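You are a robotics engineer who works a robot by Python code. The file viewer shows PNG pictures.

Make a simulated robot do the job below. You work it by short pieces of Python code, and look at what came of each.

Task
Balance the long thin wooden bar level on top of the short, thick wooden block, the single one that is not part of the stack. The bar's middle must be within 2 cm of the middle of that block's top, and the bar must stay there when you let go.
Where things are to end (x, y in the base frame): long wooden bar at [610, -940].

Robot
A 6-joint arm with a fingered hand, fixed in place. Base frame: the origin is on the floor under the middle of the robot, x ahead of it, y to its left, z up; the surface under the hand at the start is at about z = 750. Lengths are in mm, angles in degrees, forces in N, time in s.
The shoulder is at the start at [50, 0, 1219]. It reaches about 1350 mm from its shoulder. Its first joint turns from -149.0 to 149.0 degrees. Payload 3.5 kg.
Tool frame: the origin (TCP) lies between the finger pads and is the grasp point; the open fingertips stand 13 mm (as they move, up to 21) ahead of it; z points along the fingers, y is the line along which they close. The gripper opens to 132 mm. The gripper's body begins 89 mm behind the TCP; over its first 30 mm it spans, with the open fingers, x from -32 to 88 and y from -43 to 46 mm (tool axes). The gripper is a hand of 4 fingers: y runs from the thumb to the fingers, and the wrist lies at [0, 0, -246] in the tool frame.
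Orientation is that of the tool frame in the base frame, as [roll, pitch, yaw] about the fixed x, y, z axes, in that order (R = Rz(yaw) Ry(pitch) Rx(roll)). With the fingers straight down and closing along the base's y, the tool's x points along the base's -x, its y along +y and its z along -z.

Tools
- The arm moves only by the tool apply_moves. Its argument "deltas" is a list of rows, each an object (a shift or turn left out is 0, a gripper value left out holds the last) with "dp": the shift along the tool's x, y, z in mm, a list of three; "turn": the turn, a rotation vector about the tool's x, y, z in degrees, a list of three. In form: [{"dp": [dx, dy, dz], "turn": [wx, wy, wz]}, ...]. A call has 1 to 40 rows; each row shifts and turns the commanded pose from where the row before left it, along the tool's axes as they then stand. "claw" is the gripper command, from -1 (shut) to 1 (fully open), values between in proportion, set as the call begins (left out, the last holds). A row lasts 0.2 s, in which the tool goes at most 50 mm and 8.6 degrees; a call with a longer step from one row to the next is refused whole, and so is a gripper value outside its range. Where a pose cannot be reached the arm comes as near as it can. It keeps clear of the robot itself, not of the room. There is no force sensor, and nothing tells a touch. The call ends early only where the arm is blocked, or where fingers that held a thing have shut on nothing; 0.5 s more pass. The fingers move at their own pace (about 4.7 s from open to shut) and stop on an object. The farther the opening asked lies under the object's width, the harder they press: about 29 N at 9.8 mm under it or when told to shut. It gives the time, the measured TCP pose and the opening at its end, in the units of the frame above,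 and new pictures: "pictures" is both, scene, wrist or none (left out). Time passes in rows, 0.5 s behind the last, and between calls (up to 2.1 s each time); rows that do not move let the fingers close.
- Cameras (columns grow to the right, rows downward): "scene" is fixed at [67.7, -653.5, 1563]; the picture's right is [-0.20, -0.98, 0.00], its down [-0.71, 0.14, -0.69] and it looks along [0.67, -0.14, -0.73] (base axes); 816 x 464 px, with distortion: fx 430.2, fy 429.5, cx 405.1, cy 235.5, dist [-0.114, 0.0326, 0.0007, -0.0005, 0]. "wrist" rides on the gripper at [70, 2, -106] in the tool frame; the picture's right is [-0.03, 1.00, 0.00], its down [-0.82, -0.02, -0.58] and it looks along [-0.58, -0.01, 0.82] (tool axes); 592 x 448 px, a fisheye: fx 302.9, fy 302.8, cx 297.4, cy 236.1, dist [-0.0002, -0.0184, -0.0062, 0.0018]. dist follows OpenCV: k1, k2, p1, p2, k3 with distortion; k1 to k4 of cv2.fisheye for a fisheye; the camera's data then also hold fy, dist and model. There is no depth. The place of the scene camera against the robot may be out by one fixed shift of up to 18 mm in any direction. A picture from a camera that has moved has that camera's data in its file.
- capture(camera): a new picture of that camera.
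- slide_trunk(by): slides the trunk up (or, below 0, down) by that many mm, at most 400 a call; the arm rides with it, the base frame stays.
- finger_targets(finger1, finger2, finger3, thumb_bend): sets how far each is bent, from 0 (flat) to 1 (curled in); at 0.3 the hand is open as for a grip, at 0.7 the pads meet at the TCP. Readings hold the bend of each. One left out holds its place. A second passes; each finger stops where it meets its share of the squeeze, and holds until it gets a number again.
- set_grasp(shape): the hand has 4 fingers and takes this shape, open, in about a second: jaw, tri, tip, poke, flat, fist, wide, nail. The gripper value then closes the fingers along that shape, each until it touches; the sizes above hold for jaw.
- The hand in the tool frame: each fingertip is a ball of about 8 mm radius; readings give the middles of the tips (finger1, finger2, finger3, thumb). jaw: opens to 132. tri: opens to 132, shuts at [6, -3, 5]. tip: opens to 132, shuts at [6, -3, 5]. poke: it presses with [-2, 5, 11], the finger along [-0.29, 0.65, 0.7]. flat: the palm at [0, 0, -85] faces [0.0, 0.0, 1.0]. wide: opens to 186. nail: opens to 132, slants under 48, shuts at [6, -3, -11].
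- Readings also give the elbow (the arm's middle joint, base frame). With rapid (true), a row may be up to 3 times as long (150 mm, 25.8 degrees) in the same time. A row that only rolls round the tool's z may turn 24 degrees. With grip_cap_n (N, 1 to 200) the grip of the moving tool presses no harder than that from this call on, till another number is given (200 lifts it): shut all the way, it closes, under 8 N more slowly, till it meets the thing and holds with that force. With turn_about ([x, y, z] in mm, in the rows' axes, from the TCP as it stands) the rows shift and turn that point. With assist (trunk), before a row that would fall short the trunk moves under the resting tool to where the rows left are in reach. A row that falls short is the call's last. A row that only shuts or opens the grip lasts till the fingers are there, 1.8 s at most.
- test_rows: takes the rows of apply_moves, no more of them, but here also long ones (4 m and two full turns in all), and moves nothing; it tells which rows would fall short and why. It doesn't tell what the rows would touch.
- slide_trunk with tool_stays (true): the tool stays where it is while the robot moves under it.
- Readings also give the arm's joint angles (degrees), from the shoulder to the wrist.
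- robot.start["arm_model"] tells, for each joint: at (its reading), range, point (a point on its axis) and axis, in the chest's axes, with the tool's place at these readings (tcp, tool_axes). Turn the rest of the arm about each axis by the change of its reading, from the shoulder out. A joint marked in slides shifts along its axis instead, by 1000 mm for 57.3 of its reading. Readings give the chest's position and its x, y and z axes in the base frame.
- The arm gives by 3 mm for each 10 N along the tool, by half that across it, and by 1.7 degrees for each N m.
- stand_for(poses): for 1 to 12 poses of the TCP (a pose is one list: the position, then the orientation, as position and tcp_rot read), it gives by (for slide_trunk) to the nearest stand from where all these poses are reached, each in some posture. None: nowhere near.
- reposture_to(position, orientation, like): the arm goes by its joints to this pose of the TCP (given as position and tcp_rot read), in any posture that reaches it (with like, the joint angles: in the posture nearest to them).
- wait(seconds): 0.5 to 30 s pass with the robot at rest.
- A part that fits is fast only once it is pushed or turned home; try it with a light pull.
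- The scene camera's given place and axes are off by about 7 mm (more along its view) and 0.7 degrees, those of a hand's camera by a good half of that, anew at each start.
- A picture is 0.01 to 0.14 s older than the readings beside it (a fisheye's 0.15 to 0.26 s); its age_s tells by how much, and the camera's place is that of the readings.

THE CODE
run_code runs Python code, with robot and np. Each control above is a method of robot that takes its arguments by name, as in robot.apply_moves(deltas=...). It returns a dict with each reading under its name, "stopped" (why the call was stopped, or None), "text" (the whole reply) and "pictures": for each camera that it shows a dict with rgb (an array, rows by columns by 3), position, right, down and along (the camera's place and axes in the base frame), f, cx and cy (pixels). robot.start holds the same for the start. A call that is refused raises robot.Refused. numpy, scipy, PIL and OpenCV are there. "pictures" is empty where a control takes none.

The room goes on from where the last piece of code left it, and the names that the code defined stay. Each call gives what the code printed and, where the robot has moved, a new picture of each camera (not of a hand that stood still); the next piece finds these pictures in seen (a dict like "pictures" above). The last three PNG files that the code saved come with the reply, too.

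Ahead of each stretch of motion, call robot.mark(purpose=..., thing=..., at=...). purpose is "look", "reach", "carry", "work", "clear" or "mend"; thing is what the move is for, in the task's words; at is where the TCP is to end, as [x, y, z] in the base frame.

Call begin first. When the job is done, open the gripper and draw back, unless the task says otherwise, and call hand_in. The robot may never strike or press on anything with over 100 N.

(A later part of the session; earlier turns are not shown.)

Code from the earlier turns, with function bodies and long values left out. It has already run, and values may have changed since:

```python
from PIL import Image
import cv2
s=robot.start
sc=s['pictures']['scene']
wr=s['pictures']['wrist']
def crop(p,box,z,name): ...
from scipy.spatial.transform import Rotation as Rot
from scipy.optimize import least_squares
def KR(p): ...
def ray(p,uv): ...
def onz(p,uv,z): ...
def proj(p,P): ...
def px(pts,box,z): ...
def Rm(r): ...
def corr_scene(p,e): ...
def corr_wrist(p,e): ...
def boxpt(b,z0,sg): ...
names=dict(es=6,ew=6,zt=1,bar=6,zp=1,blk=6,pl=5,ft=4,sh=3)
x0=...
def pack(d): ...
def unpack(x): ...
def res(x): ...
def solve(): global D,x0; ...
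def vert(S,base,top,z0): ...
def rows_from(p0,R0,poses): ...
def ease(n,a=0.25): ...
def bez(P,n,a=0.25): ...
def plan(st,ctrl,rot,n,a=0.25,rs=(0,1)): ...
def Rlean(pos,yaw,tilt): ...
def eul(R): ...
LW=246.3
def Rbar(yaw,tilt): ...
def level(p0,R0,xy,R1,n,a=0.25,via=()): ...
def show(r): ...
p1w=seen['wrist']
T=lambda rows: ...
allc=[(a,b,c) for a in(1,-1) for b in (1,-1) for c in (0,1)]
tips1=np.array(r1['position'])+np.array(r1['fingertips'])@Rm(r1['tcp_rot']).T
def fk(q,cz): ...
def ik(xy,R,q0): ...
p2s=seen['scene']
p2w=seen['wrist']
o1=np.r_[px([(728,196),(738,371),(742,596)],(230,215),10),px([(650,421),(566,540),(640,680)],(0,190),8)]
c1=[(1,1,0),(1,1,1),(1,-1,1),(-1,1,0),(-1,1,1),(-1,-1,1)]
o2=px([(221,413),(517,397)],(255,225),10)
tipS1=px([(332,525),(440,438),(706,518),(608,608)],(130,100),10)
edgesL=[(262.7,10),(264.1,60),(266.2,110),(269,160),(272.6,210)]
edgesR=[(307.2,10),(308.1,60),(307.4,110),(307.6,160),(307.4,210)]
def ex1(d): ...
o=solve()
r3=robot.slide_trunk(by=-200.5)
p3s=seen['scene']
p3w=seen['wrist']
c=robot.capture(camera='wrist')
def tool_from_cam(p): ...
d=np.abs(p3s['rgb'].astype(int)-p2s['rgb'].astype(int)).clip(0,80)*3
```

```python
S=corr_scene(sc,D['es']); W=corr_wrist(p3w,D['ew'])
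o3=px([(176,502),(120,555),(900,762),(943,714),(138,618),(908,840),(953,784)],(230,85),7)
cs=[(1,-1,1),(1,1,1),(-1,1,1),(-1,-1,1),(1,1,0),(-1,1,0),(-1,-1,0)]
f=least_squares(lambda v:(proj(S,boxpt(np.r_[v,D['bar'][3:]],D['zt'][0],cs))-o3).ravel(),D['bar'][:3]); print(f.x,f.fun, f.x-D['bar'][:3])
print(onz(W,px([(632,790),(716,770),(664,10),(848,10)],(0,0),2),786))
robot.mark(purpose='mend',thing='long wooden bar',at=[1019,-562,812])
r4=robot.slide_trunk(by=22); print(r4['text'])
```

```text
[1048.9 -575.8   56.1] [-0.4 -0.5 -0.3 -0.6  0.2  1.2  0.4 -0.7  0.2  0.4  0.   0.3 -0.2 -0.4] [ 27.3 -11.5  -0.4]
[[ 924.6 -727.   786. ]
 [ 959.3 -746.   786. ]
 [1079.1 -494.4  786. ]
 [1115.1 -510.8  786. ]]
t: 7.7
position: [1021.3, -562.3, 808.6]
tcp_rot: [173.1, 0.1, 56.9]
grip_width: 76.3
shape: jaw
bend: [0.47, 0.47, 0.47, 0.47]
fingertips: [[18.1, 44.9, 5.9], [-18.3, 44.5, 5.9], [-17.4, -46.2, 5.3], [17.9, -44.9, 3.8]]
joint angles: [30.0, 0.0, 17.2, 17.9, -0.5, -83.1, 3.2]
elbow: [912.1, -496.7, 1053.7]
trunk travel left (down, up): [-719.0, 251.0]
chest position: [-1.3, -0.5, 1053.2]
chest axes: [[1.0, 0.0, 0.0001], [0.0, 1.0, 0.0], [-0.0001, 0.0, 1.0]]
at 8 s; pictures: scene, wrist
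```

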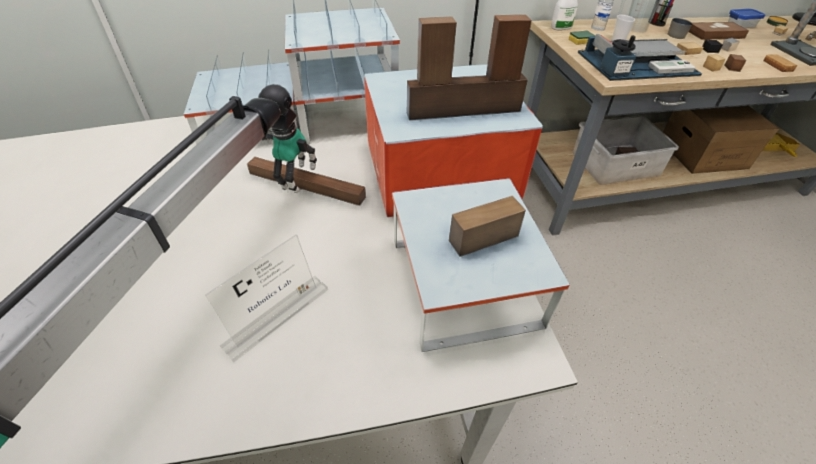

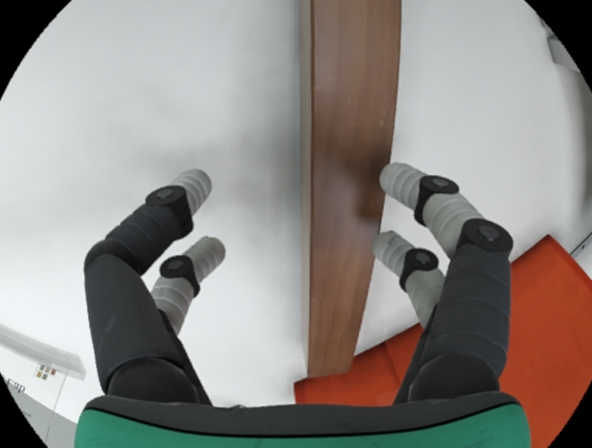

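```python
p4s=seen['scene']; p4w=seen['wrist']
W=corr_wrist(p4w,D['ew'])
barN=np.r_[f.x,D['bar'][3:]]
def draw(p,cam,boxes,name,z=2,box=None):
    img=p['rgb']; box=box or (0,0,img.shape[1],img.shape[0])
    im=np.array(Image.fromarray(img).crop(box).resize(((box[2]-box[0])*z,(box[3]-box[1])*z),Image.BICUBIC))
    for C in boxes:
        for i in range(8):
            for j in range(i):
                if sum(a!=b for a,b in zip(allc[i],allc[j]))==1:
                    u=(proj(cam,np.linspace(C[i],C[j],max(6,int(np.linalg.norm(C[i]-C[j])/6))))-box[:2]+.5)*z-.5
                    for q in u: cv2.circle(im,(int(round(q[0])),int(round(q[1]))),1,(0,255,0),-1)
    Image.fromarray(im).save(name)
draw(p4w,W,[boxpt(barN,D['zt'][0],allc)],'a.png')
draw(p4s,S,[boxpt(barN,D['zt'][0],allc),boxpt(D['blk'],D['zp'][0],allc)],'b.png',4,(230,80,560,280))
print(robot.test_rows(deltas=[{'dp':[0,0,0]}])['text'])
print(np.array(r4['position'])+np.array(r4['fingertips'])@Rm(r4['tcp_rot']).T)
for tilt in (6,7,8,9,10,10.5,11,11.5,12):
    rows,poses=level(r4['position'],Rm(r4['tcp_rot']),(1048,-575.3),Rbar(56.2,tilt),4,0.4)
    print(tilt,robot.test_rows(deltas=rows)['text'])
```

```text
every row is in reach
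fingertips at the last pose, as now bent (base frame): [[1069.0, -573.0, 809.0], [1049.0, -603.0, 809.0], [974.0, -554.0, 799.0], [993.0, -524.0, 799.0]]
[[1069.1 -571.9  808.1]
 [1048.9 -602.1  808.1]
 [ 973.9 -552.2  797.8]
 [ 994.1 -523.2  799.4]]
max step 10.1 0.4 wrist radius 1126.3 end [1048.  -575.3  808.2]
6 would fall short: row 3, 4 (row 3: joint 2, 3 at its end (1 is at the shoulder); short by 9.0 mm and 0.0 degrees; no clear posture reaches the last pose from here; with assist the robot looks for a place from which the rows are in reach)
fingertips at the last pose, as now bent (base frame): [[1095.0, -587.0, 807.0], [1075.0, -617.0, 807.0], [1000.0, -566.0, 799.0], [1020.0, -536.0, 799.0]]
max step 10.1 0.2 wrist radius 1122.0 end [1048.  -575.3  808.7]
7 would fall short: row 3 (row 3: joint 2, 3 at its end (1 is at the shoulder); short by 6.0 mm and 0.0 degrees; no clear posture reaches the last pose from here; with assist the robot looks for a place from which the rows are in reach)
fingertips at the last pose, as now bent (base frame): [[1095.0, -587.0, 809.0], [1075.0, -617.0, 809.0], [1000.0, -566.0, 799.0], [1020.0, -536.0, 799.0]]
max step 10.1 0.4 wrist radius 1117.7 end [1048.  -575.3  809.2]
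8 would fall short: row 4 (row 4: joint 2, 3 at its end (1 is at the shoulder); short by 6.0 mm and 0.0 degrees; no clear posture reaches the last pose from here; with assist the robot looks for a place from which the rows are in reach)
fingertips at the last pose, as now bent (base frame): [[1095.0, -587.0, 810.0], [1075.0, -617.0, 810.0], [1000.0, -566.0, 798.0], [1020.0, -536.0, 799.0]]
max step 10.1 0.8 wrist radius 1113.5 end [1048.  -575.3  809.8]
9 every row is in reach
fingertips at the last pose, as now bent (base frame): [[1096.0, -587.0, 811.0], [1075.0, -617.0, 811.0], [1001.0, -566.0, 798.0], [1021.0, -537.0, 798.0]]
max step 10.1 1.1 wrist radius 1109.3 end [1048.  -575.3  810.6]
10 every row is in reach
fingertips at the last pose, as now bent (base frame): [[1095.0, -587.0, 813.0], [1075.0, -617.0, 813.0], [1001.0, -567.0, 798.0], [1021.0, -537.0, 798.0]]
max step 10.1 1.2 wrist radius 1107.2 end [1048.  -575.3  810.9]
10.5 every row is in reach
fingertips at the last pose, as now bent (base frame): [[1095.0, -587.0, 814.0], [1075.0, -617.0, 814.0], [1001.0, -567.0, 798.0], [1021.0, -537.0, 798.0]]
max step 10.1 1.4 wrist radius 1105.1 end [1048.  -575.3  811.3]
11 every row is in reach
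fingertips at the last pose, as now bent (base frame): [[1095.0, -587.0, 815.0], [1075.0, -617.0, 814.0], [1001.0, -567.0, 798.0], [1021.0, -537.0, 798.0]]
max step 10.1 1.6 wrist radius 1103.0 end [1048.  -575.3  811.8]
11.5 every row is in reach
fingertips at the last pose, as now bent (base frame): [[1095.0, -587.0, 815.0], [1075.0, -617.0, 815.0], [1001.0, -567.0, 798.0], [1021.0, -537.0, 798.0]]
max step 10.2 1.7 wrist radius 1100.9 end [1048.  -575.3  812.2]
12 every row is in reach
fingertips at the last pose, as now bent (base frame): [[1095.0, -587.0, 816.0], [1075.0, -617.0, 816.0], [1001.0, -567.0, 798.0], [1021.0, -537.0, 799.0]]
at 8 s; pictures: scene, wrist, a.png, b.png
```

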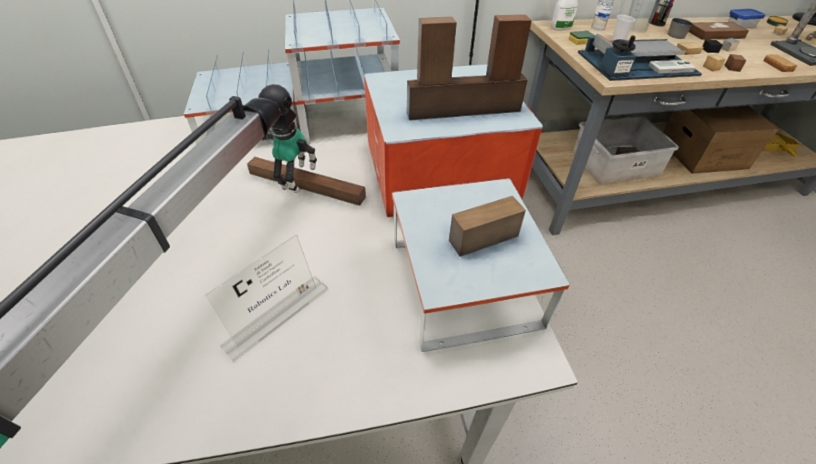

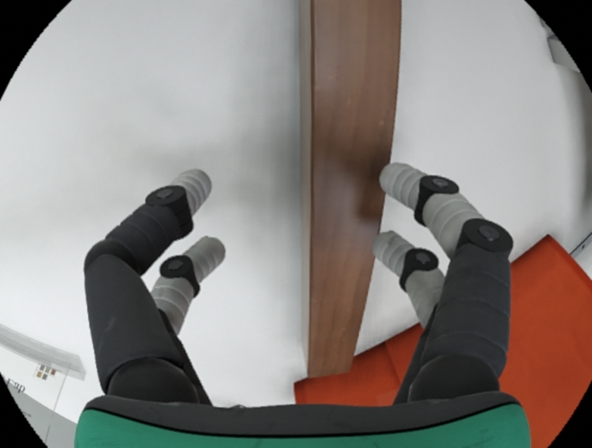

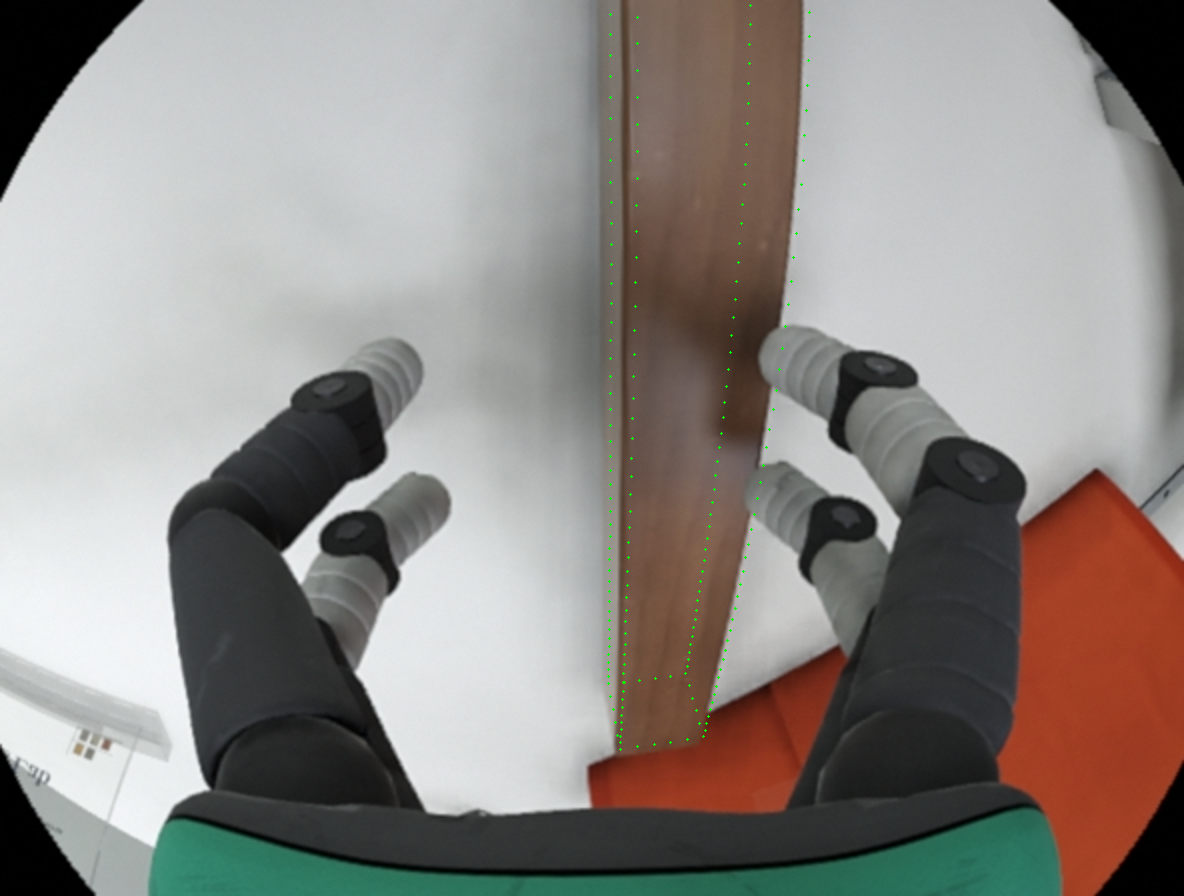

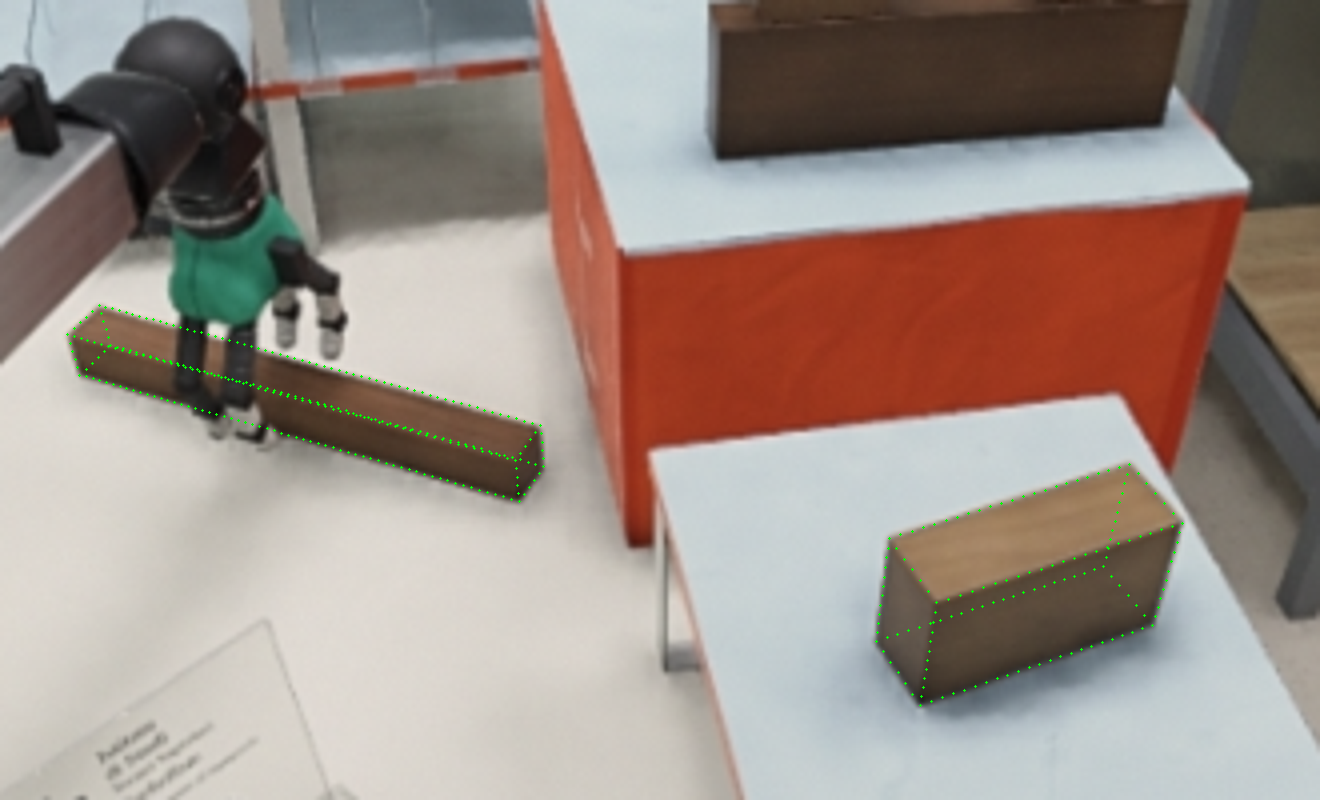

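```python
rows,poses=level(r4['position'],Rm(r4['tcp_rot']),(1045,-575.5),Rbar(56.3,10),4,0.4)
print(T(rows))
robot.mark(purpose='mend',thing='long wooden bar',at=[1045,-576,811])
r5=robot.apply_moves(deltas=rows); print(r5['text'])
```

```text
max step 9.2 1.1 wrist radius 1106.8 end [1045.  -575.5  810.6]
every row is in reach
t: 8.9
position: [1044.6, -577.6, 812.4]
tcp_rot: [170.3, 0.1, 56.2]
grip_width: 76.0
shape: jaw
bend: [0.47, 0.47, 0.47, 0.47]
fingertips: [[18.4, 46.3, 5.0], [-17.8, 45.8, 4.7], [-17.4, -46.2, 5.3], [17.9, -44.9, 3.8]]
joint angles: [29.9, 0.0, 17.7, 18.2, -0.7, -80.3, 3.9]
elbow: [924.5, -503.8, 1058.8]
joints allow a turn about the tool's z of: [160.0, -170.0]
trunk travel left (down, up): [-719.0, 251.0]
chest position: [0.1, 1.2, 1055.4]
chest axes: [[1.0, 0.0, 0.0], [0.0, 1.0, 0.0001], [0.0, -0.0001, 1.0]]
at 9 s; pictures: scene, wrist
```

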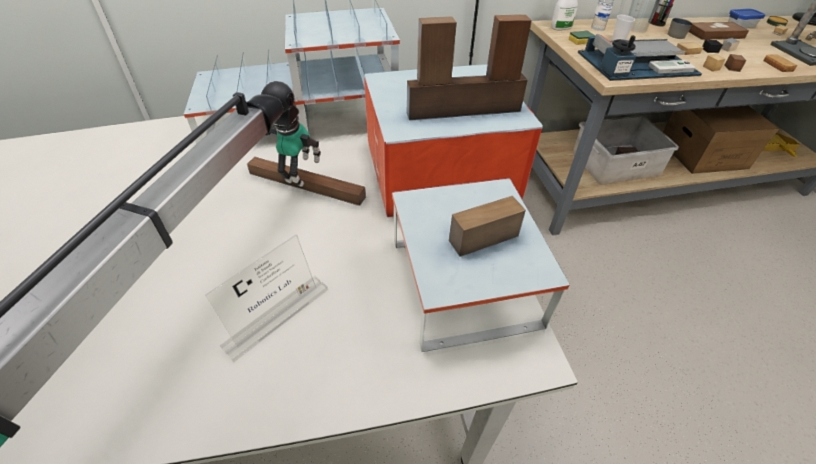

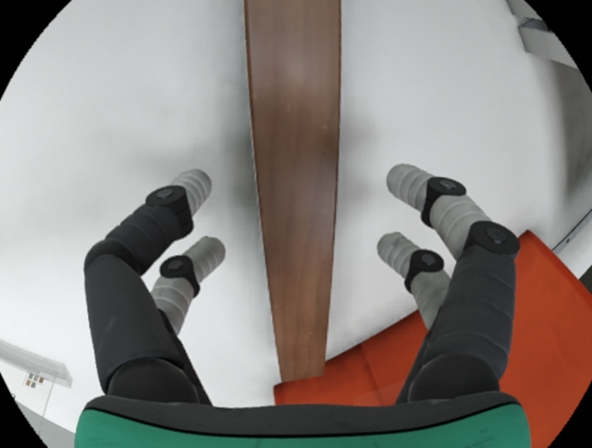

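```python
p5s=seen['scene']; p5w=seen['wrist']
robot.mark(purpose='reach',thing='long wooden bar',at=[1045,-576,776])
r6=robot.slide_trunk(by=-35); print(r6['text'])
```

```text
t: 9.9
position: [1044.8, -575.4, 776.5]
tcp_rot: [170.3, 0.1, 56.3]
grip_width: 76.0
shape: jaw
bend: [0.47, 0.47, 0.47, 0.47]
fingertips: [[18.4, 46.3, 5.0], [-17.8, 45.8, 4.7], [-17.4, -46.2, 5.3], [17.9, -44.9, 3.8]]
joint angles: [29.9, 0.0, 17.7, 18.2, -0.7, -80.3, 3.9]
elbow: [922.1, -503.7, 1017.7]
trunk travel left (down, up): [-684.0, 286.0]
chest position: [1.5, 0.3, 1019.1]
chest axes: [[1.0, 0.0, 0.0], [0.0, 1.0, 0.0], [0.0, 0.0, 1.0]]
at 10 s; pictures: scene, wrist
```

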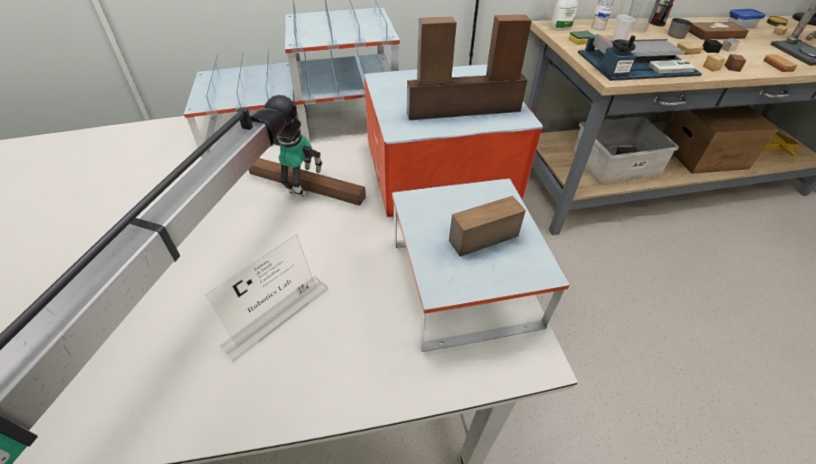

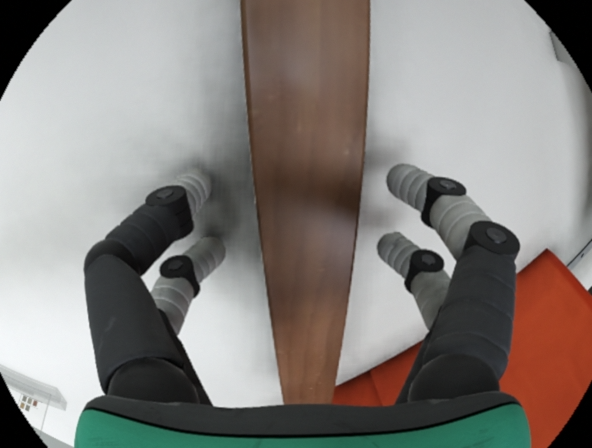

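```python
p6s=seen['scene']; p6w=seen['wrist']
r7=robot.apply_moves(deltas=[{'dp':[0,0,0]}],claw=-1); print(r7['text'])
```

```text
t: 12.2
position: [1045.0, -575.5, 776.0]
tcp_rot: [170.4, 0.0, 56.3]
grip_width: 34.0
shape: jaw
bend: [0.59, 0.6, 0.61, 0.6]
fingertips: [[18.2, 27.0, 5.2], [-18.3, 26.1, 5.5], [-17.5, -23.9, 4.7], [18.1, -24.3, 5.4]]
joint angles: [29.9, 0.0, 17.7, 18.2, -0.6, -80.4, 3.8]
elbow: [922.1, -503.7, 1017.7]
joints allow a turn about the tool's z of: [160.0, -170.0]
trunk travel left (down, up): [-684.0, 286.0]
chest position: [1.7, 0.2, 1019.1]
chest axes: [[1.0, 0.0, -0.0003], [0.0, 1.0, 0.0002], [0.0003, -0.0002, 1.0]]
at 12 s; pictures: scene, wrist
```

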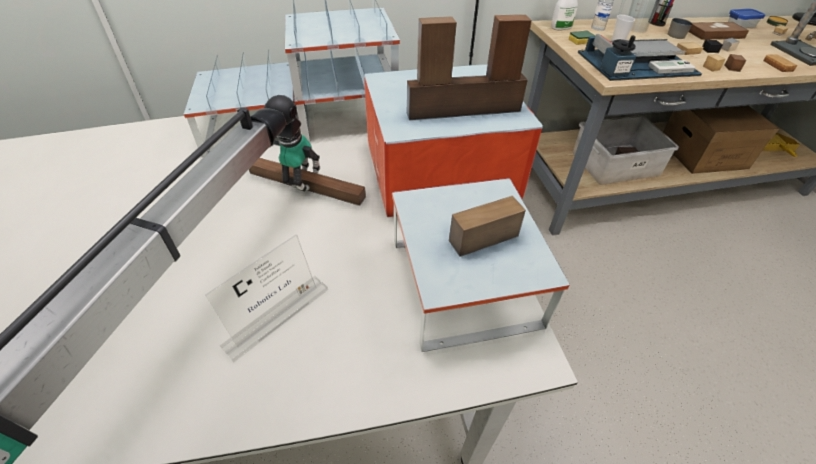

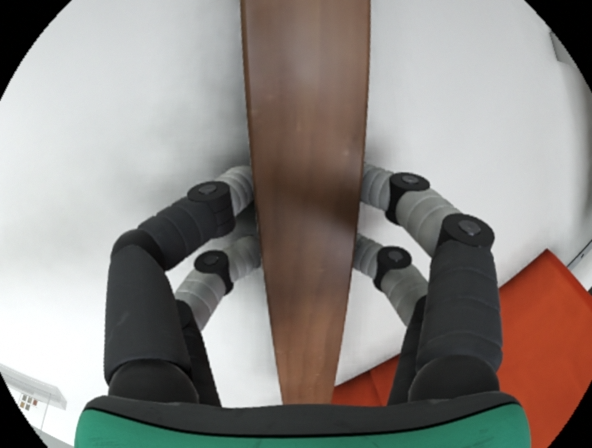

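```python
p7s=seen['scene']; p7w=seen['wrist']
robot.mark(purpose='carry',thing='long wooden bar',at=[608,-941,1010])
r8=robot.slide_trunk(by=278); print(r8['text'])
```

```text
t: 15.8
position: [1044.7, -575.0, 1054.3]
tcp_rot: [170.2, -0.2, 56.4]
grip_width: 33.9
shape: jaw
bend: [0.59, 0.6, 0.61, 0.6]
fingertips: [[18.2, 27.0, 5.2], [-18.3, 26.1, 5.5], [-17.5, -23.9, 4.7], [18.1, -24.3, 5.4]]
joint angles: [30.0, 0.0, 17.7, 18.2, -0.5, -80.2, 3.8]
elbow: [923.1, -501.6, 1296.1]
trunk travel left (down, up): [-962.0, 8.0]
chest position: [0.8, -1.2, 1297.2]
chest axes: [[1.0, 0.0, -0.0004], [0.0, 1.0, 0.0002], [0.0004, -0.0002, 1.0]]
at 16 s; pictures: scene, wrist
```

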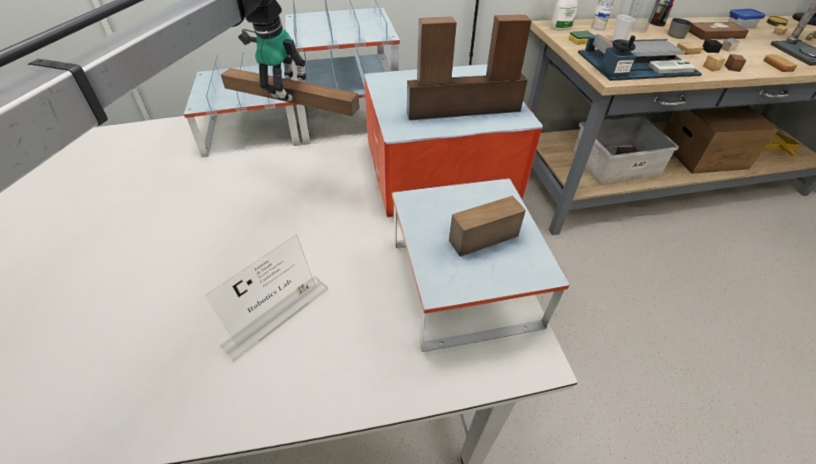

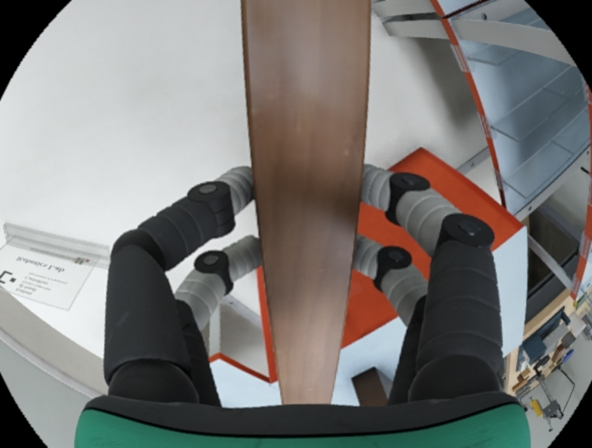

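```python
p8s=seen['scene']; p8w=seen['wrist']
R7=Rm([170.35,0.05,56.3]); t7=np.array([1044.9,-575.5,776.2])
barG=np.array([1046.5,-576.3,56.2,368,38,37.5])
Ct=(boxpt(barG,749,allc)-t7)@R7     # corners in tool frame
print('bar centre in tool',Ct.mean(0))
C8=np.array(r8['position'])+Ct@Rm(r8['tcp_rot']).T
draw(p8s,S,[C8,boxpt(D['blk'],D['zp'][0],allc)],'a.png',4,(210,40,560,280))
crop(p8s,(212,55,372,125),8,'b.png')
Rp=Rbar(102.1,9.65)
qa=np.array(r8['joint angles']); qb=ik(np.array([606.5,-941.5]),Rp,[59,17,0,-86,-71]); print(qb)
import matplotlib; matplotlib.use('Agg'); import matplotlib.pyplot as plt
plt.figure(figsize=(8,8))
for k in np.linspace(0,1,11):
    p,R=fk(qa+(qb-qa)*k,1296.7); C=p+Ct@R.T
    print(round(k,1),p,'near end',C[4:].mean(0),'xmax %.0f zmin %.0f'%(C[4:,0].max(),C[:,2].min()))
    plt.plot(*C[[0,2,6,4,0],:2].T)
plt.plot([958,1010,1010,952,958],[-857,-857,-1150,-1150,-857],'k'); plt.plot(*boxpt(D['blk'],0,allc)[[0,2,6,4,0],:2].T,'k'); plt.axis('equal'); plt.savefig('c.png',dpi=80)
```

```text
bar centre in tool [0.2 0.3 8.6]
[ 61.5   0.   17.2  17.2   9.3 -87.3 -73.8]
Traceback (most recent call last):
  File "code22", line 12, in <module>
    import matplotlib; matplotlib.use('Agg'); import matplotlib.pyplot as plt
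    ^^^^^^^^^^^^^^^^^
ModuleNotFoundError: No module named 'matplotlib'
at 16 s; pictures: a.png, b.png
```

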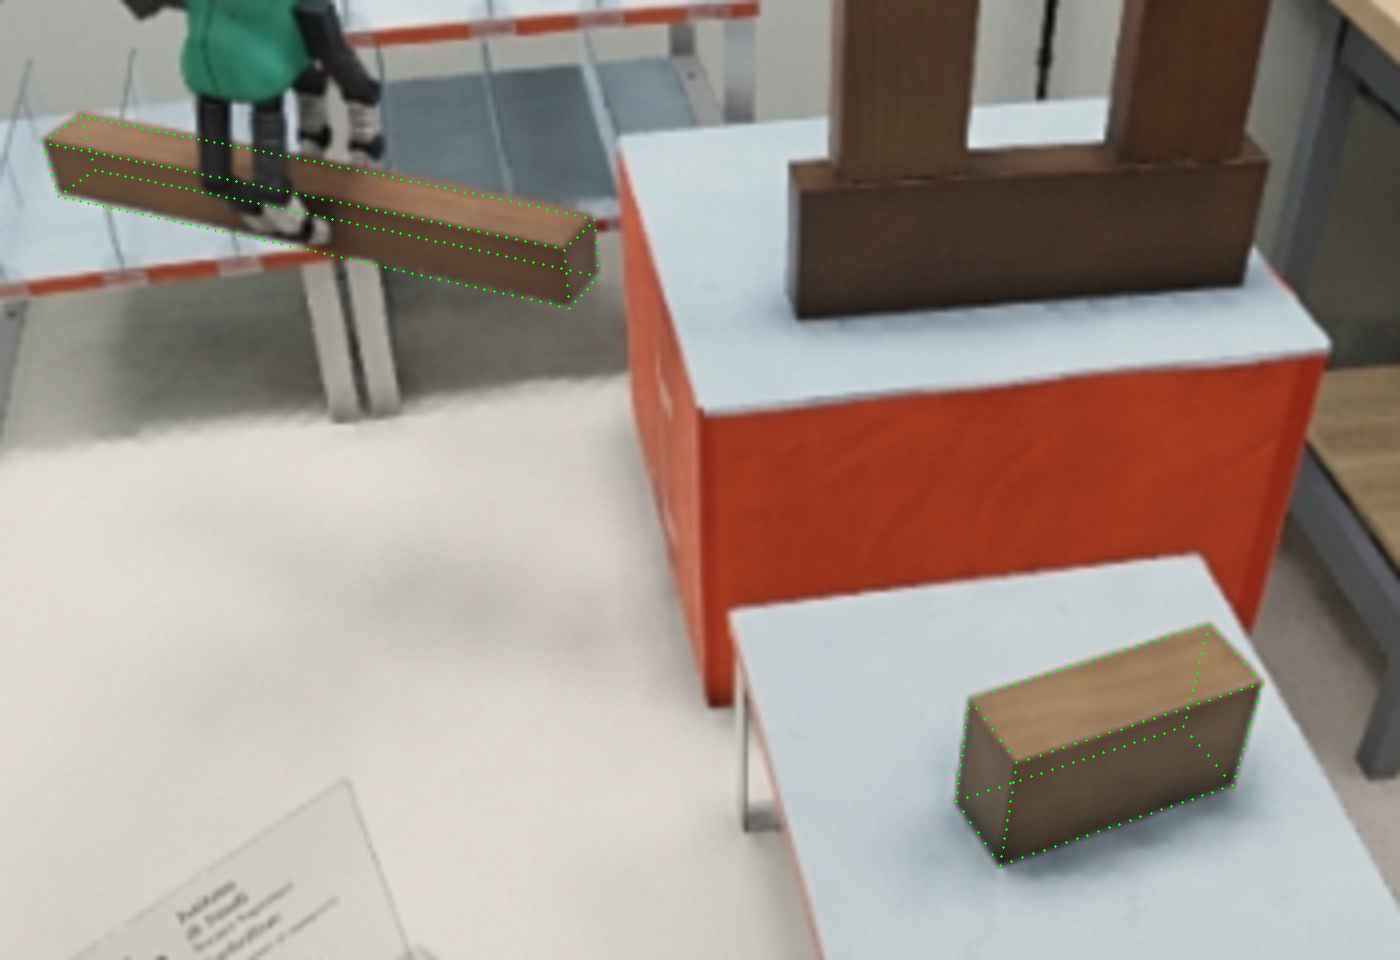

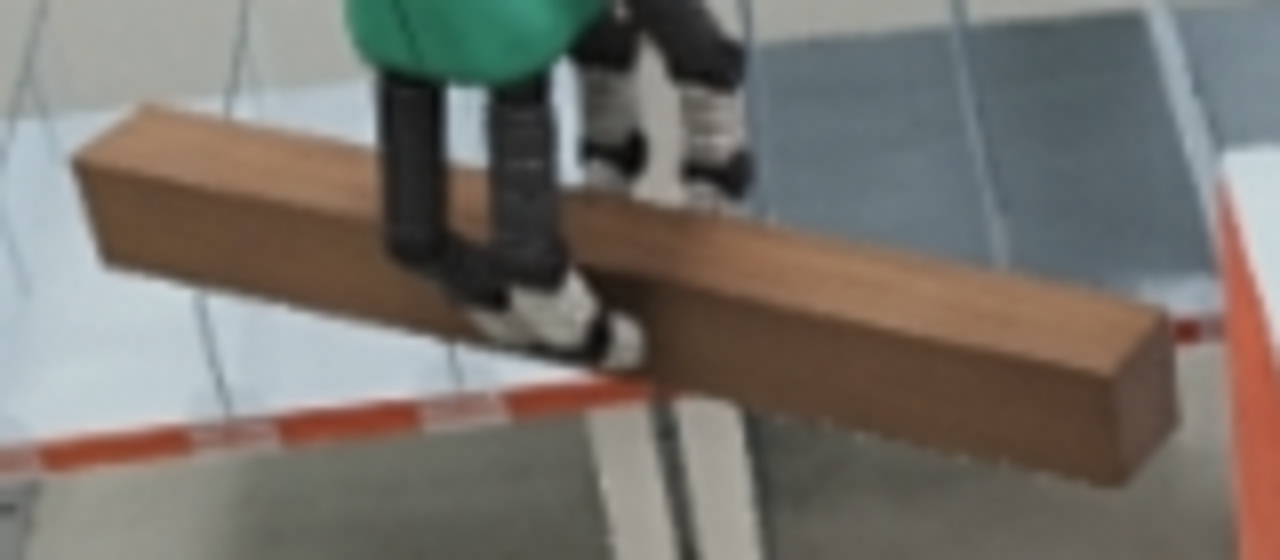

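```python
st=onz(S,[(409.5,119.5),(521,111)],980); print('stack front edge',st)
edge=np.linspace(st[0,:2],st[1,:2],60)
def clear(C):
    pts=np.vstack([np.linspace(C[i,:2],C[j,:2],60) for i,j in((0,4),(2,6))])
    return np.linalg.norm(pts[:,None]-edge[None],axis=2).min()
for k in np.linspace(0,1,11):
    p,R=fk(qa+(qb-qa)*k,1296.7); C=p+Ct@R.T
    print(round(k,1),p,'near end',C[4:].mean(0),'clear %.0f zmin %.0f'%(clear(C),C[:,2].min()))
rows,poses=level(r8['position'],Rm(r8['tcp_rot']),(606.5,-941.5),Rp,20,0.3)
print([round(clear(p+Ct@R.T)) for p,R in poses])
print(robot.test_rows(deltas=rows)['text'])
print(eul(Rp),fk(qb,1296.7)[0])
```

```text
stack front edge [[  963.9  -862.3   980. ]
 [  954.7 -1156.1   980. ]]
0.0 [1043.6 -576.1 1054. ] near end [ 942.7 -729.7 1044.9] clear 122 zmin 1026
0.1 [1008.1 -623.3 1053.5] near end [ 919.5 -784.4 1045.4] clear 74 zmin 1026
0.2 [ 970.4 -668.4 1053.1] near end [ 894.7 -835.9 1045.3] clear 55 zmin 1025
0.3 [ 930.6 -711.2 1052.8] near end [ 868.5 -884.2 1045. ] clear 64 zmin 1024
0.4 [ 889.  -751.7 1052.6] near end [ 840.8 -929.  1044.5] clear 82 zmin 1024
0.5 [ 845.5 -789.7 1052.6] near end [ 811.7 -970.3 1043.9] clear 110 zmin 1024
0.6 [ 800.5 -825.3 1052.6] near end [  781.2 -1008.   1043.4] clear 147 zmin 1024
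0.7 [ 753.9 -858.3 1052.8] near end [  749.4 -1042.   1043.1] clear 190 zmin 1024
0.8 [ 705.9 -888.7 1053. ] near end [  716.3 -1072.1  1043.3] clear 222 zmin 1024
0.9 [ 656.8 -916.4 1053.4] near end [  682.  -1098.4  1043.9] clear 256 zmin 1025
1.0 [ 606.5 -941.5 1053.9] near end [  646.4 -1120.9  1045.3] clear 291 zmin 1027
max step 36.7 2.9 wrist radius 1081.3 end [ 606.5 -941.5 1054.2]
[119, 110, 95, 81, 73, 77, 86, 98, 114, 131, 152, 175, 200, 219, 237, 254, 269, 281, 288, 291]
would fall short: row 14 (row 14: the arm is stretched; short by 13.0 mm and 1.0 degrees; another posture of the arm reaches the last pose; with assist the robot looks for a place from which the rows are in reach)
fingertips at the last pose, as now bent (base frame): [[627.0, -918.0, 1054.0], [635.0, -953.0, 1054.0], [586.0, -963.0, 1046.0], [579.0, -928.0, 1046.0]]
[170.3   0.  102.1] [ 606.5 -941.5 1053.9]
at 16 s; pictures: scene, wrist
```

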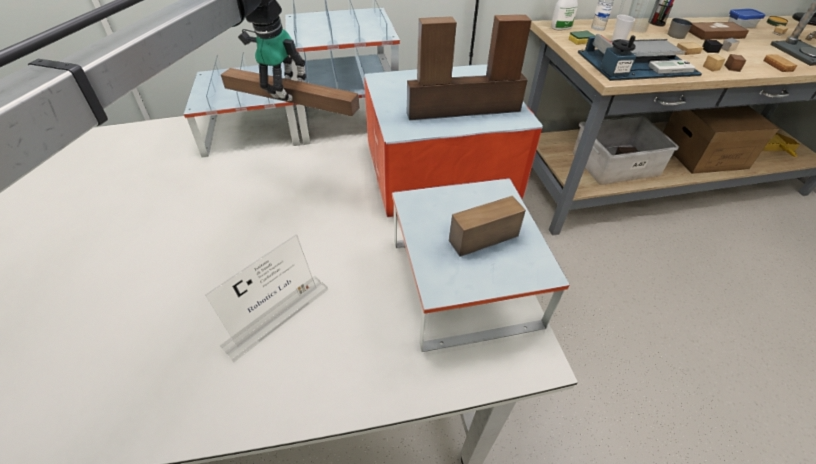

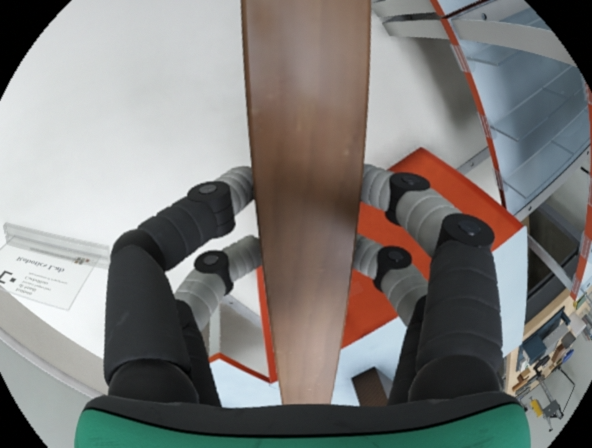

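```python
R8=Rm(r8['tcp_rot']); t8=np.array(r8['position'])
ok=lambda rows: robot.test_rows(deltas=rows)['text'].startswith('every')
zs=np.arange(-4,4.01,0.5)
def band(v):
    v=np.array(v,float); e=v/np.linalg.norm(v)
    out=[]
    for dz in zs:
        P=[t8+v+[0,0,dz],t8+v+e*20+[0,0,dz],t8+v+e*40+[0,0,dz]]
        out.append(ok(rows_from(t8,R8,[(p,R8) for p in P])))
    print(v,''.join('#' if o else '.' for o in out),zs[np.array(out)].mean() if any(out) else None)
band([-2,-2,0]); band([-150,-130,0]); band([-400,-340,0]); band([-250,145,0])
```

```text
[-2. -2.  0.] ....#########.... 0.0
[-150. -130.    0.] .....########.... 0.25
[-400. -340.    0.] .....#######..... 0.0
[-250.  145.    0.] ........########. 1.75
at 16 s; pictures: scene, wrist
```

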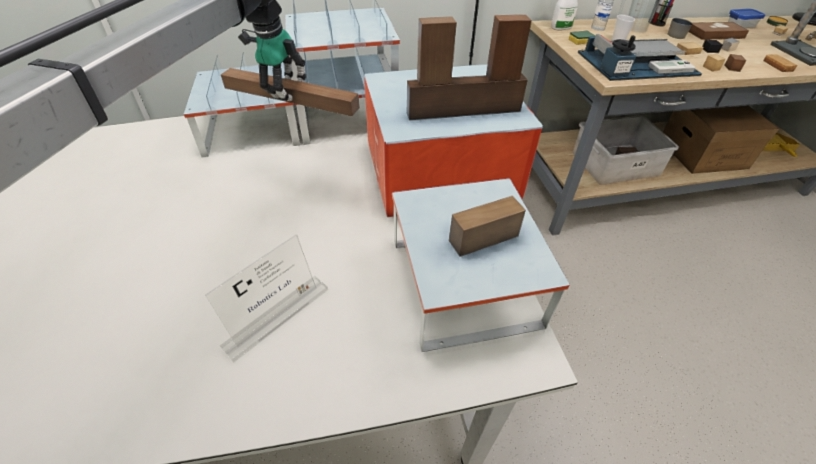

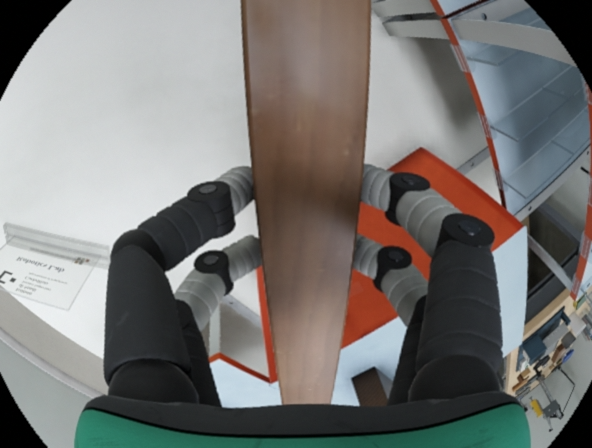

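```python
def carry(n,via,dz=0,jit=(0,0),pw=1.5,xy=(606.5,-941.5)):
    w0=t8-R8[:,2]*LW; w1=np.r_[np.array(xy)-Rp[:2,2]*LW,w0[2]]
    pts,e=bez([w0,np.r_[via,w0[2]],w1],n,0.3); rv=Rot.from_matrix(R8.T@Rp).as_rotvec()
    poses=[]
    for w,k in zip(pts,e):
        R=R8@Rot.from_rotvec(rv*k**pw).as_matrix(); poses.append((w+R[:,2]*LW+[jit[0],jit[1],dz],R))
    return rows_from(t8,R8,poses),poses
rng=np.random.default_rng(0)
for n in (16,18,22):
    for via in ((786,-751),(770,-730)):
        rows,poses=carry(n,via)
        print(n,via,'clear',round(min(clear(p+Ct@R.T) for p,R in poses)),'step',round(max(np.linalg.norm(r['dp']) for r in rows)),
              ' '.join(''.join('#' if ok(carry(n,via,dz,rng.normal(0,.5,2))[0]) else '.' for _ in range(3)) for dz in(-1,-0.5,0,0.5,1)))
```

```text
16 (786, -751) clear 87 step 46 ... ..# ... ... ...
16 (770, -730) clear 95 step 46 ... ### ... ... ...
18 (786, -751) clear 87 step 41 ... ... ... ... ...
18 (770, -730) clear 94 step 41 ... ... ... ... ...
22 (786, -751) clear 87 step 33 .#. ... ... ... ...
22 (770, -730) clear 94 step 33 ... ... ... ... ...
at 16 s; pictures: scene, wrist
```

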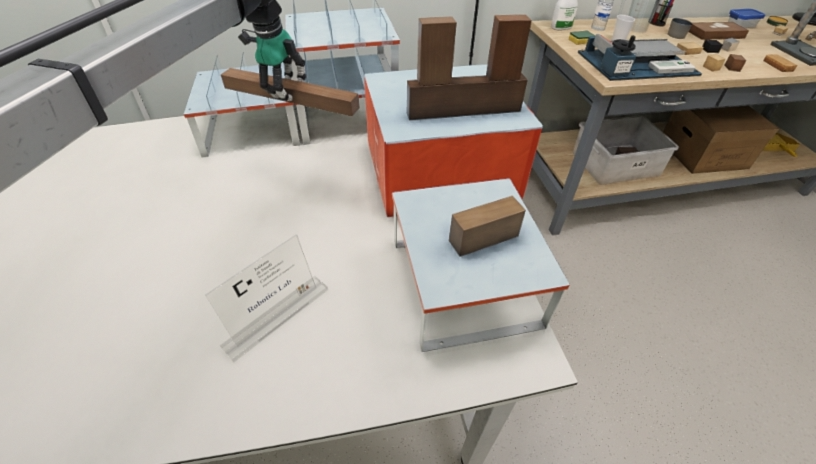

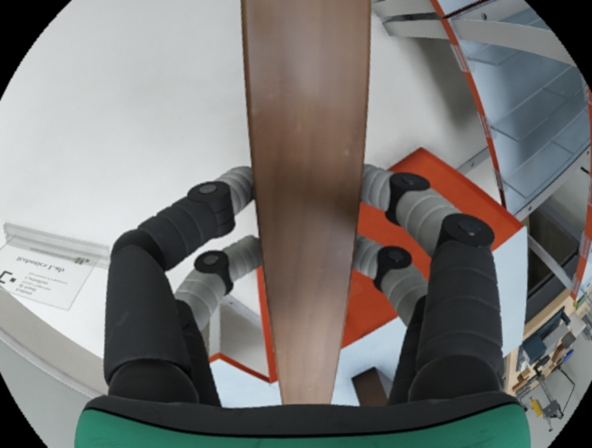

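```python
for n in (16,20):
  for dz in (-1.5,-1,-0.5,0,0.5,1):
    print(n,dz,T(carry(n,(770,-730),dz)[0])[:130])
for dz in (-1,-.5,0,.5,1):
    rows,poses=level(t8,R8,(606.5,-941.5),R8,18,0.3)
    print(dz,T(rows_from(t8,R8,[(p+[0,0,dz],R) for p,R in poses])))
```

```text
16 -1.5 would fall short: row 5, 13 (row 5: the arm is stretched; short by 22.0 mm and 1.0 degrees; another posture of the arm reaches the
16 -1 would fall short: row 5, 13 (row 5: the arm is stretched; short by 11.0 mm and 1.0 degrees; another posture of the arm reaches the
16 -0.5 every row is in reach
16 0 would fall short: row 14 (row 14: the arm is stretched; short by 24.0 mm and 3.0 degrees; another posture of the arm reaches the l
16 0.5 would fall short: row 14 (row 14: the arm is stretched; short by 35.0 mm and 4.0 degrees; another posture of the arm reaches the l
16 1 would fall short: row 13 (row 13: the arm is stretched; short by 11.0 mm and 1.0 degrees; no clear posture reaches the last pose f
20 -1.5 would fall short: row 5, 14 (row 5: the arm is stretched; short by 11.0 mm and 1.0 degrees; another posture of the arm reaches the
20 -1 would fall short: row 16 (row 16: the arm is stretched; short by 11.0 mm and 1.0 degrees; another posture of the arm reaches the l
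20 -0.5 would fall short: row 16 (row 16: the arm is stretched; short by 21.0 mm and 2.0 degrees; another posture of the arm reaches the l
20 0 would fall short: row 16 (row 16: the arm is stretched; short by 32.0 mm and 4.0 degrees; another posture of the arm reaches the l
20 0.5 would fall short: row 14 (row 14: the arm can't take that pose from this posture; short by 13.0 mm and 1.0 degrees; another postur
20 1 would fall short: row 14 (row 14: the arm can't take that pose from this posture; short by 39.0 mm and 4.0 degrees; another postur
max step 40.5 0.0 wrist radius 1056.5 end [ 606.5 -941.5 1054.3]
-1 would fall short: row 16 (row 16: the arm is stretched; short by 9.0 mm and 0.0 degrees; another posture of the arm reaches the last pose; with assist
max step 40.5 0.0 wrist radius 1056.5 end [ 606.5 -941.5 1054.3]
-0.5 would fall short: row 16 (row 16: the arm is stretched; short by 17.0 mm and 0.0 degrees; another posture of the arm reaches the last pose; with assis
max step 40.5 0.0 wrist radius 1056.5 end [ 606.5 -941.5 1054.3]
0 would fall short: row 14 (row 14: the arm can't take that pose from this posture; short by 21.0 mm and 0.0 degrees; another posture of the arm reaches
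max step 40.5 0.0 wrist radius 1056.5 end [ 606.5 -941.5 1054.3]
0.5 would fall short: row 14 (row 14: the arm can't take that pose from this posture; short by 31.0 mm and 0.0 degrees; another posture of the arm reaches
max step 40.5 0.0 wrist radius 1056.5 end [ 606.5 -941.5 1054.3]
1 would fall short: row 14 (row 14: the arm can't take that pose from this posture; short by 42.0 mm and 0.0 degrees; no clear posture reaches the last
at 16 s; pictures: scene, wrist
```

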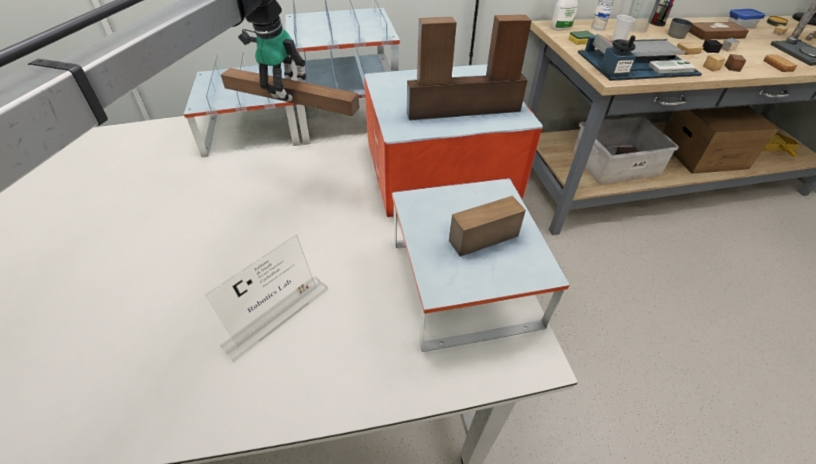

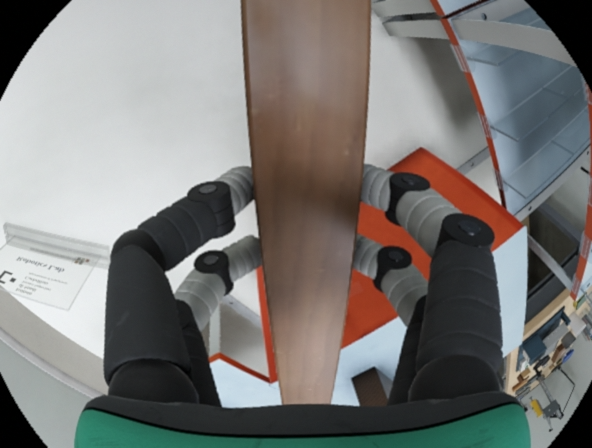

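```python
W8=corr_wrist(p8w,D['ew'])
def tri(obs):
    A=np.zeros((3,3));b=np.zeros(3)
    for cam,uv in obs:
        d=ray(cam,[uv])[0];M=np.eye(3)-np.outer(d,d);A+=M;b+=M@cam['position']
    return np.linalg.solve(A,b)
P=tri([(S,(409.5,119.5)),(W8,(351.5,377))]); print('stack corner',P,proj(W8,P))
if np.linalg.norm(P[:2]-st[0,:2])<12:
    robot.mark(purpose='carry',thing='long wooden bar',at=[607,-941,1010])
    try:
        r9=robot.reposture_to(position=[606.5,-941.5,1054.2],orientation=eul(Rp).tolist(),like=qb.tolist()); print(r9['text'])
    except robot.Refused as e: print('refused',e)
```

```text
stack corner [ 946.6 -857.9  989.8] [[352.1 377.5]]
at 16 s; pictures: none, as the robot has not moved
```

```python
crop(p8w,(195,330,405,420),7,'a.png')
crop(p8s,(355,60,455,160),10,'b.png')
print(proj(W8,boxpt(np.r_[D['pl'],0],D['zp'][0],[(1,1,0)])))
```

```text
[[218.5 358.7]]
at 16 s; pictures: a.png, b.png
```

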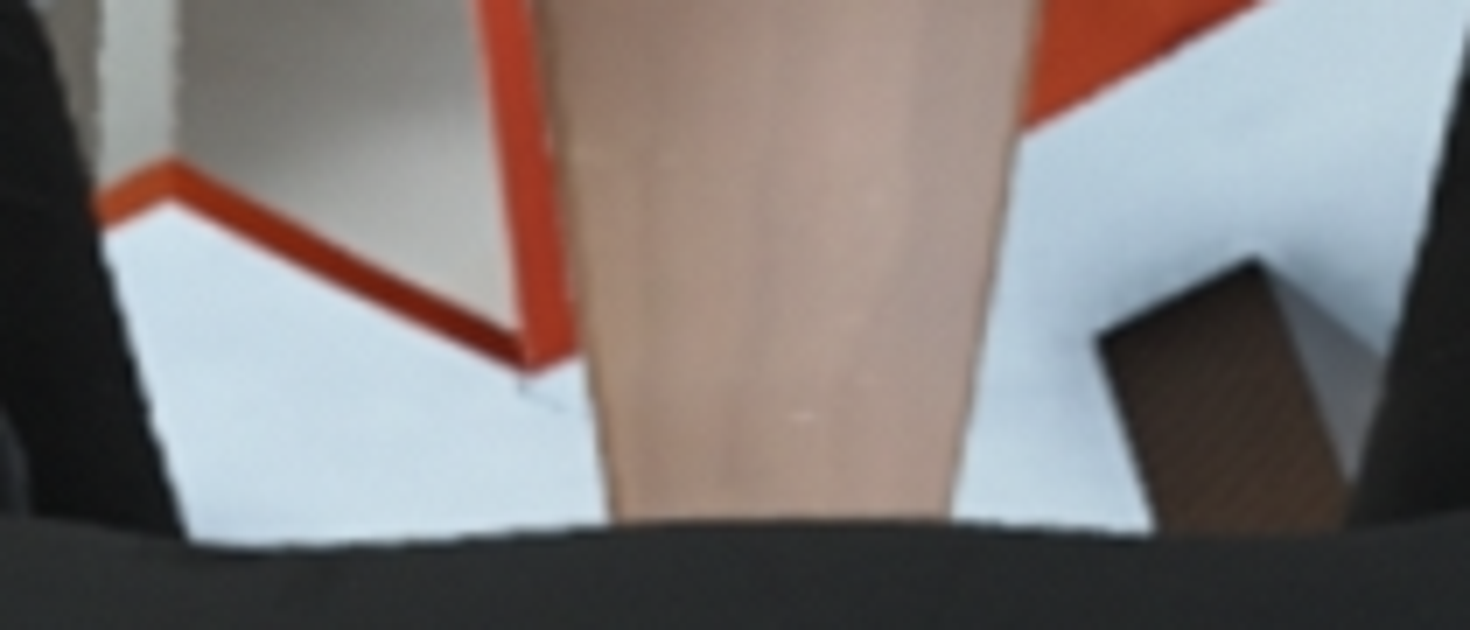

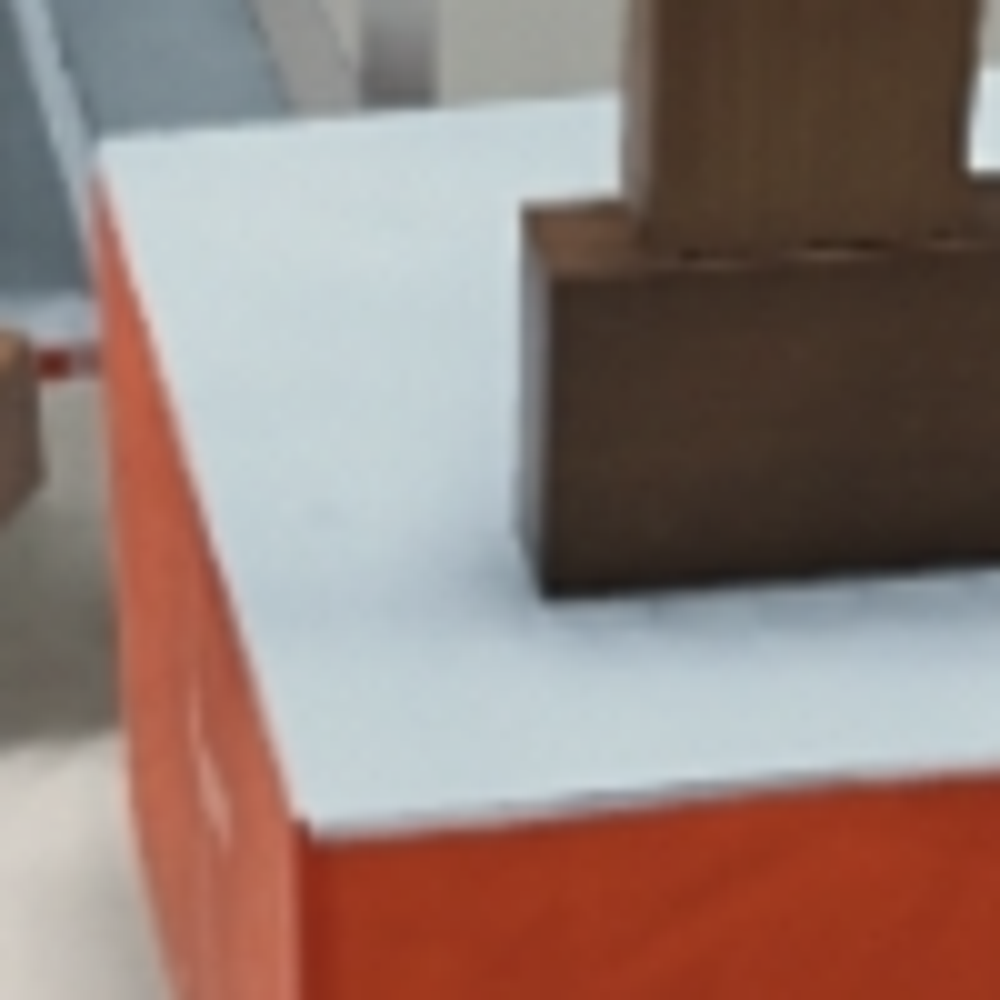

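```python
st=onz(S,[(409,119.5),(521,111)],990); edge=np.linspace(st[0,:2],st[1,:2],60); print(st)
import re
def first_fail(rows):
    t=robot.test_rows(deltas=rows)['text']
    return 99 if t.startswith('every') else int(re.search(r'row (\d+)',t).group(1))
zs=np.arange(-1.5,1.51,0.25)
print(zs.tolist())
for v in ([-2,-2,0],[-200,-150,0],[-400,-340,0]):
    v=np.array(v,float); e=v/np.linalg.norm(v)
    print(v,[first_fail(rows_from(t8,R8,[(t8+v+e*14*(i%2)+[0,0,dz],R8) for i in range(40)])) for dz in zs])
```

```text
[[  948.2  -857.5   990. ]
 [  939.  -1147.3   990. ]]
[-1.5, -1.25, -1.0, -0.75, -0.5, -0.25, 0.0, 0.25, 0.5, 0.75, 1.0, 1.25, 1.5]
[-2. -2.  0.] [99, 99, 99, 99, 99, 99, 99, 99, 99, 16, 16, 16, 14]
[-200. -150.    0.] [1, 1, 1, 99, 99, 99, 99, 99, 99, 12, 12, 10, 9]
[-400. -340.    0.] [99, 99, 99, 99, 99, 99, 99, 6, 6, 6, 4, 4, 4]
at 16 s; pictures: scene, wrist
```

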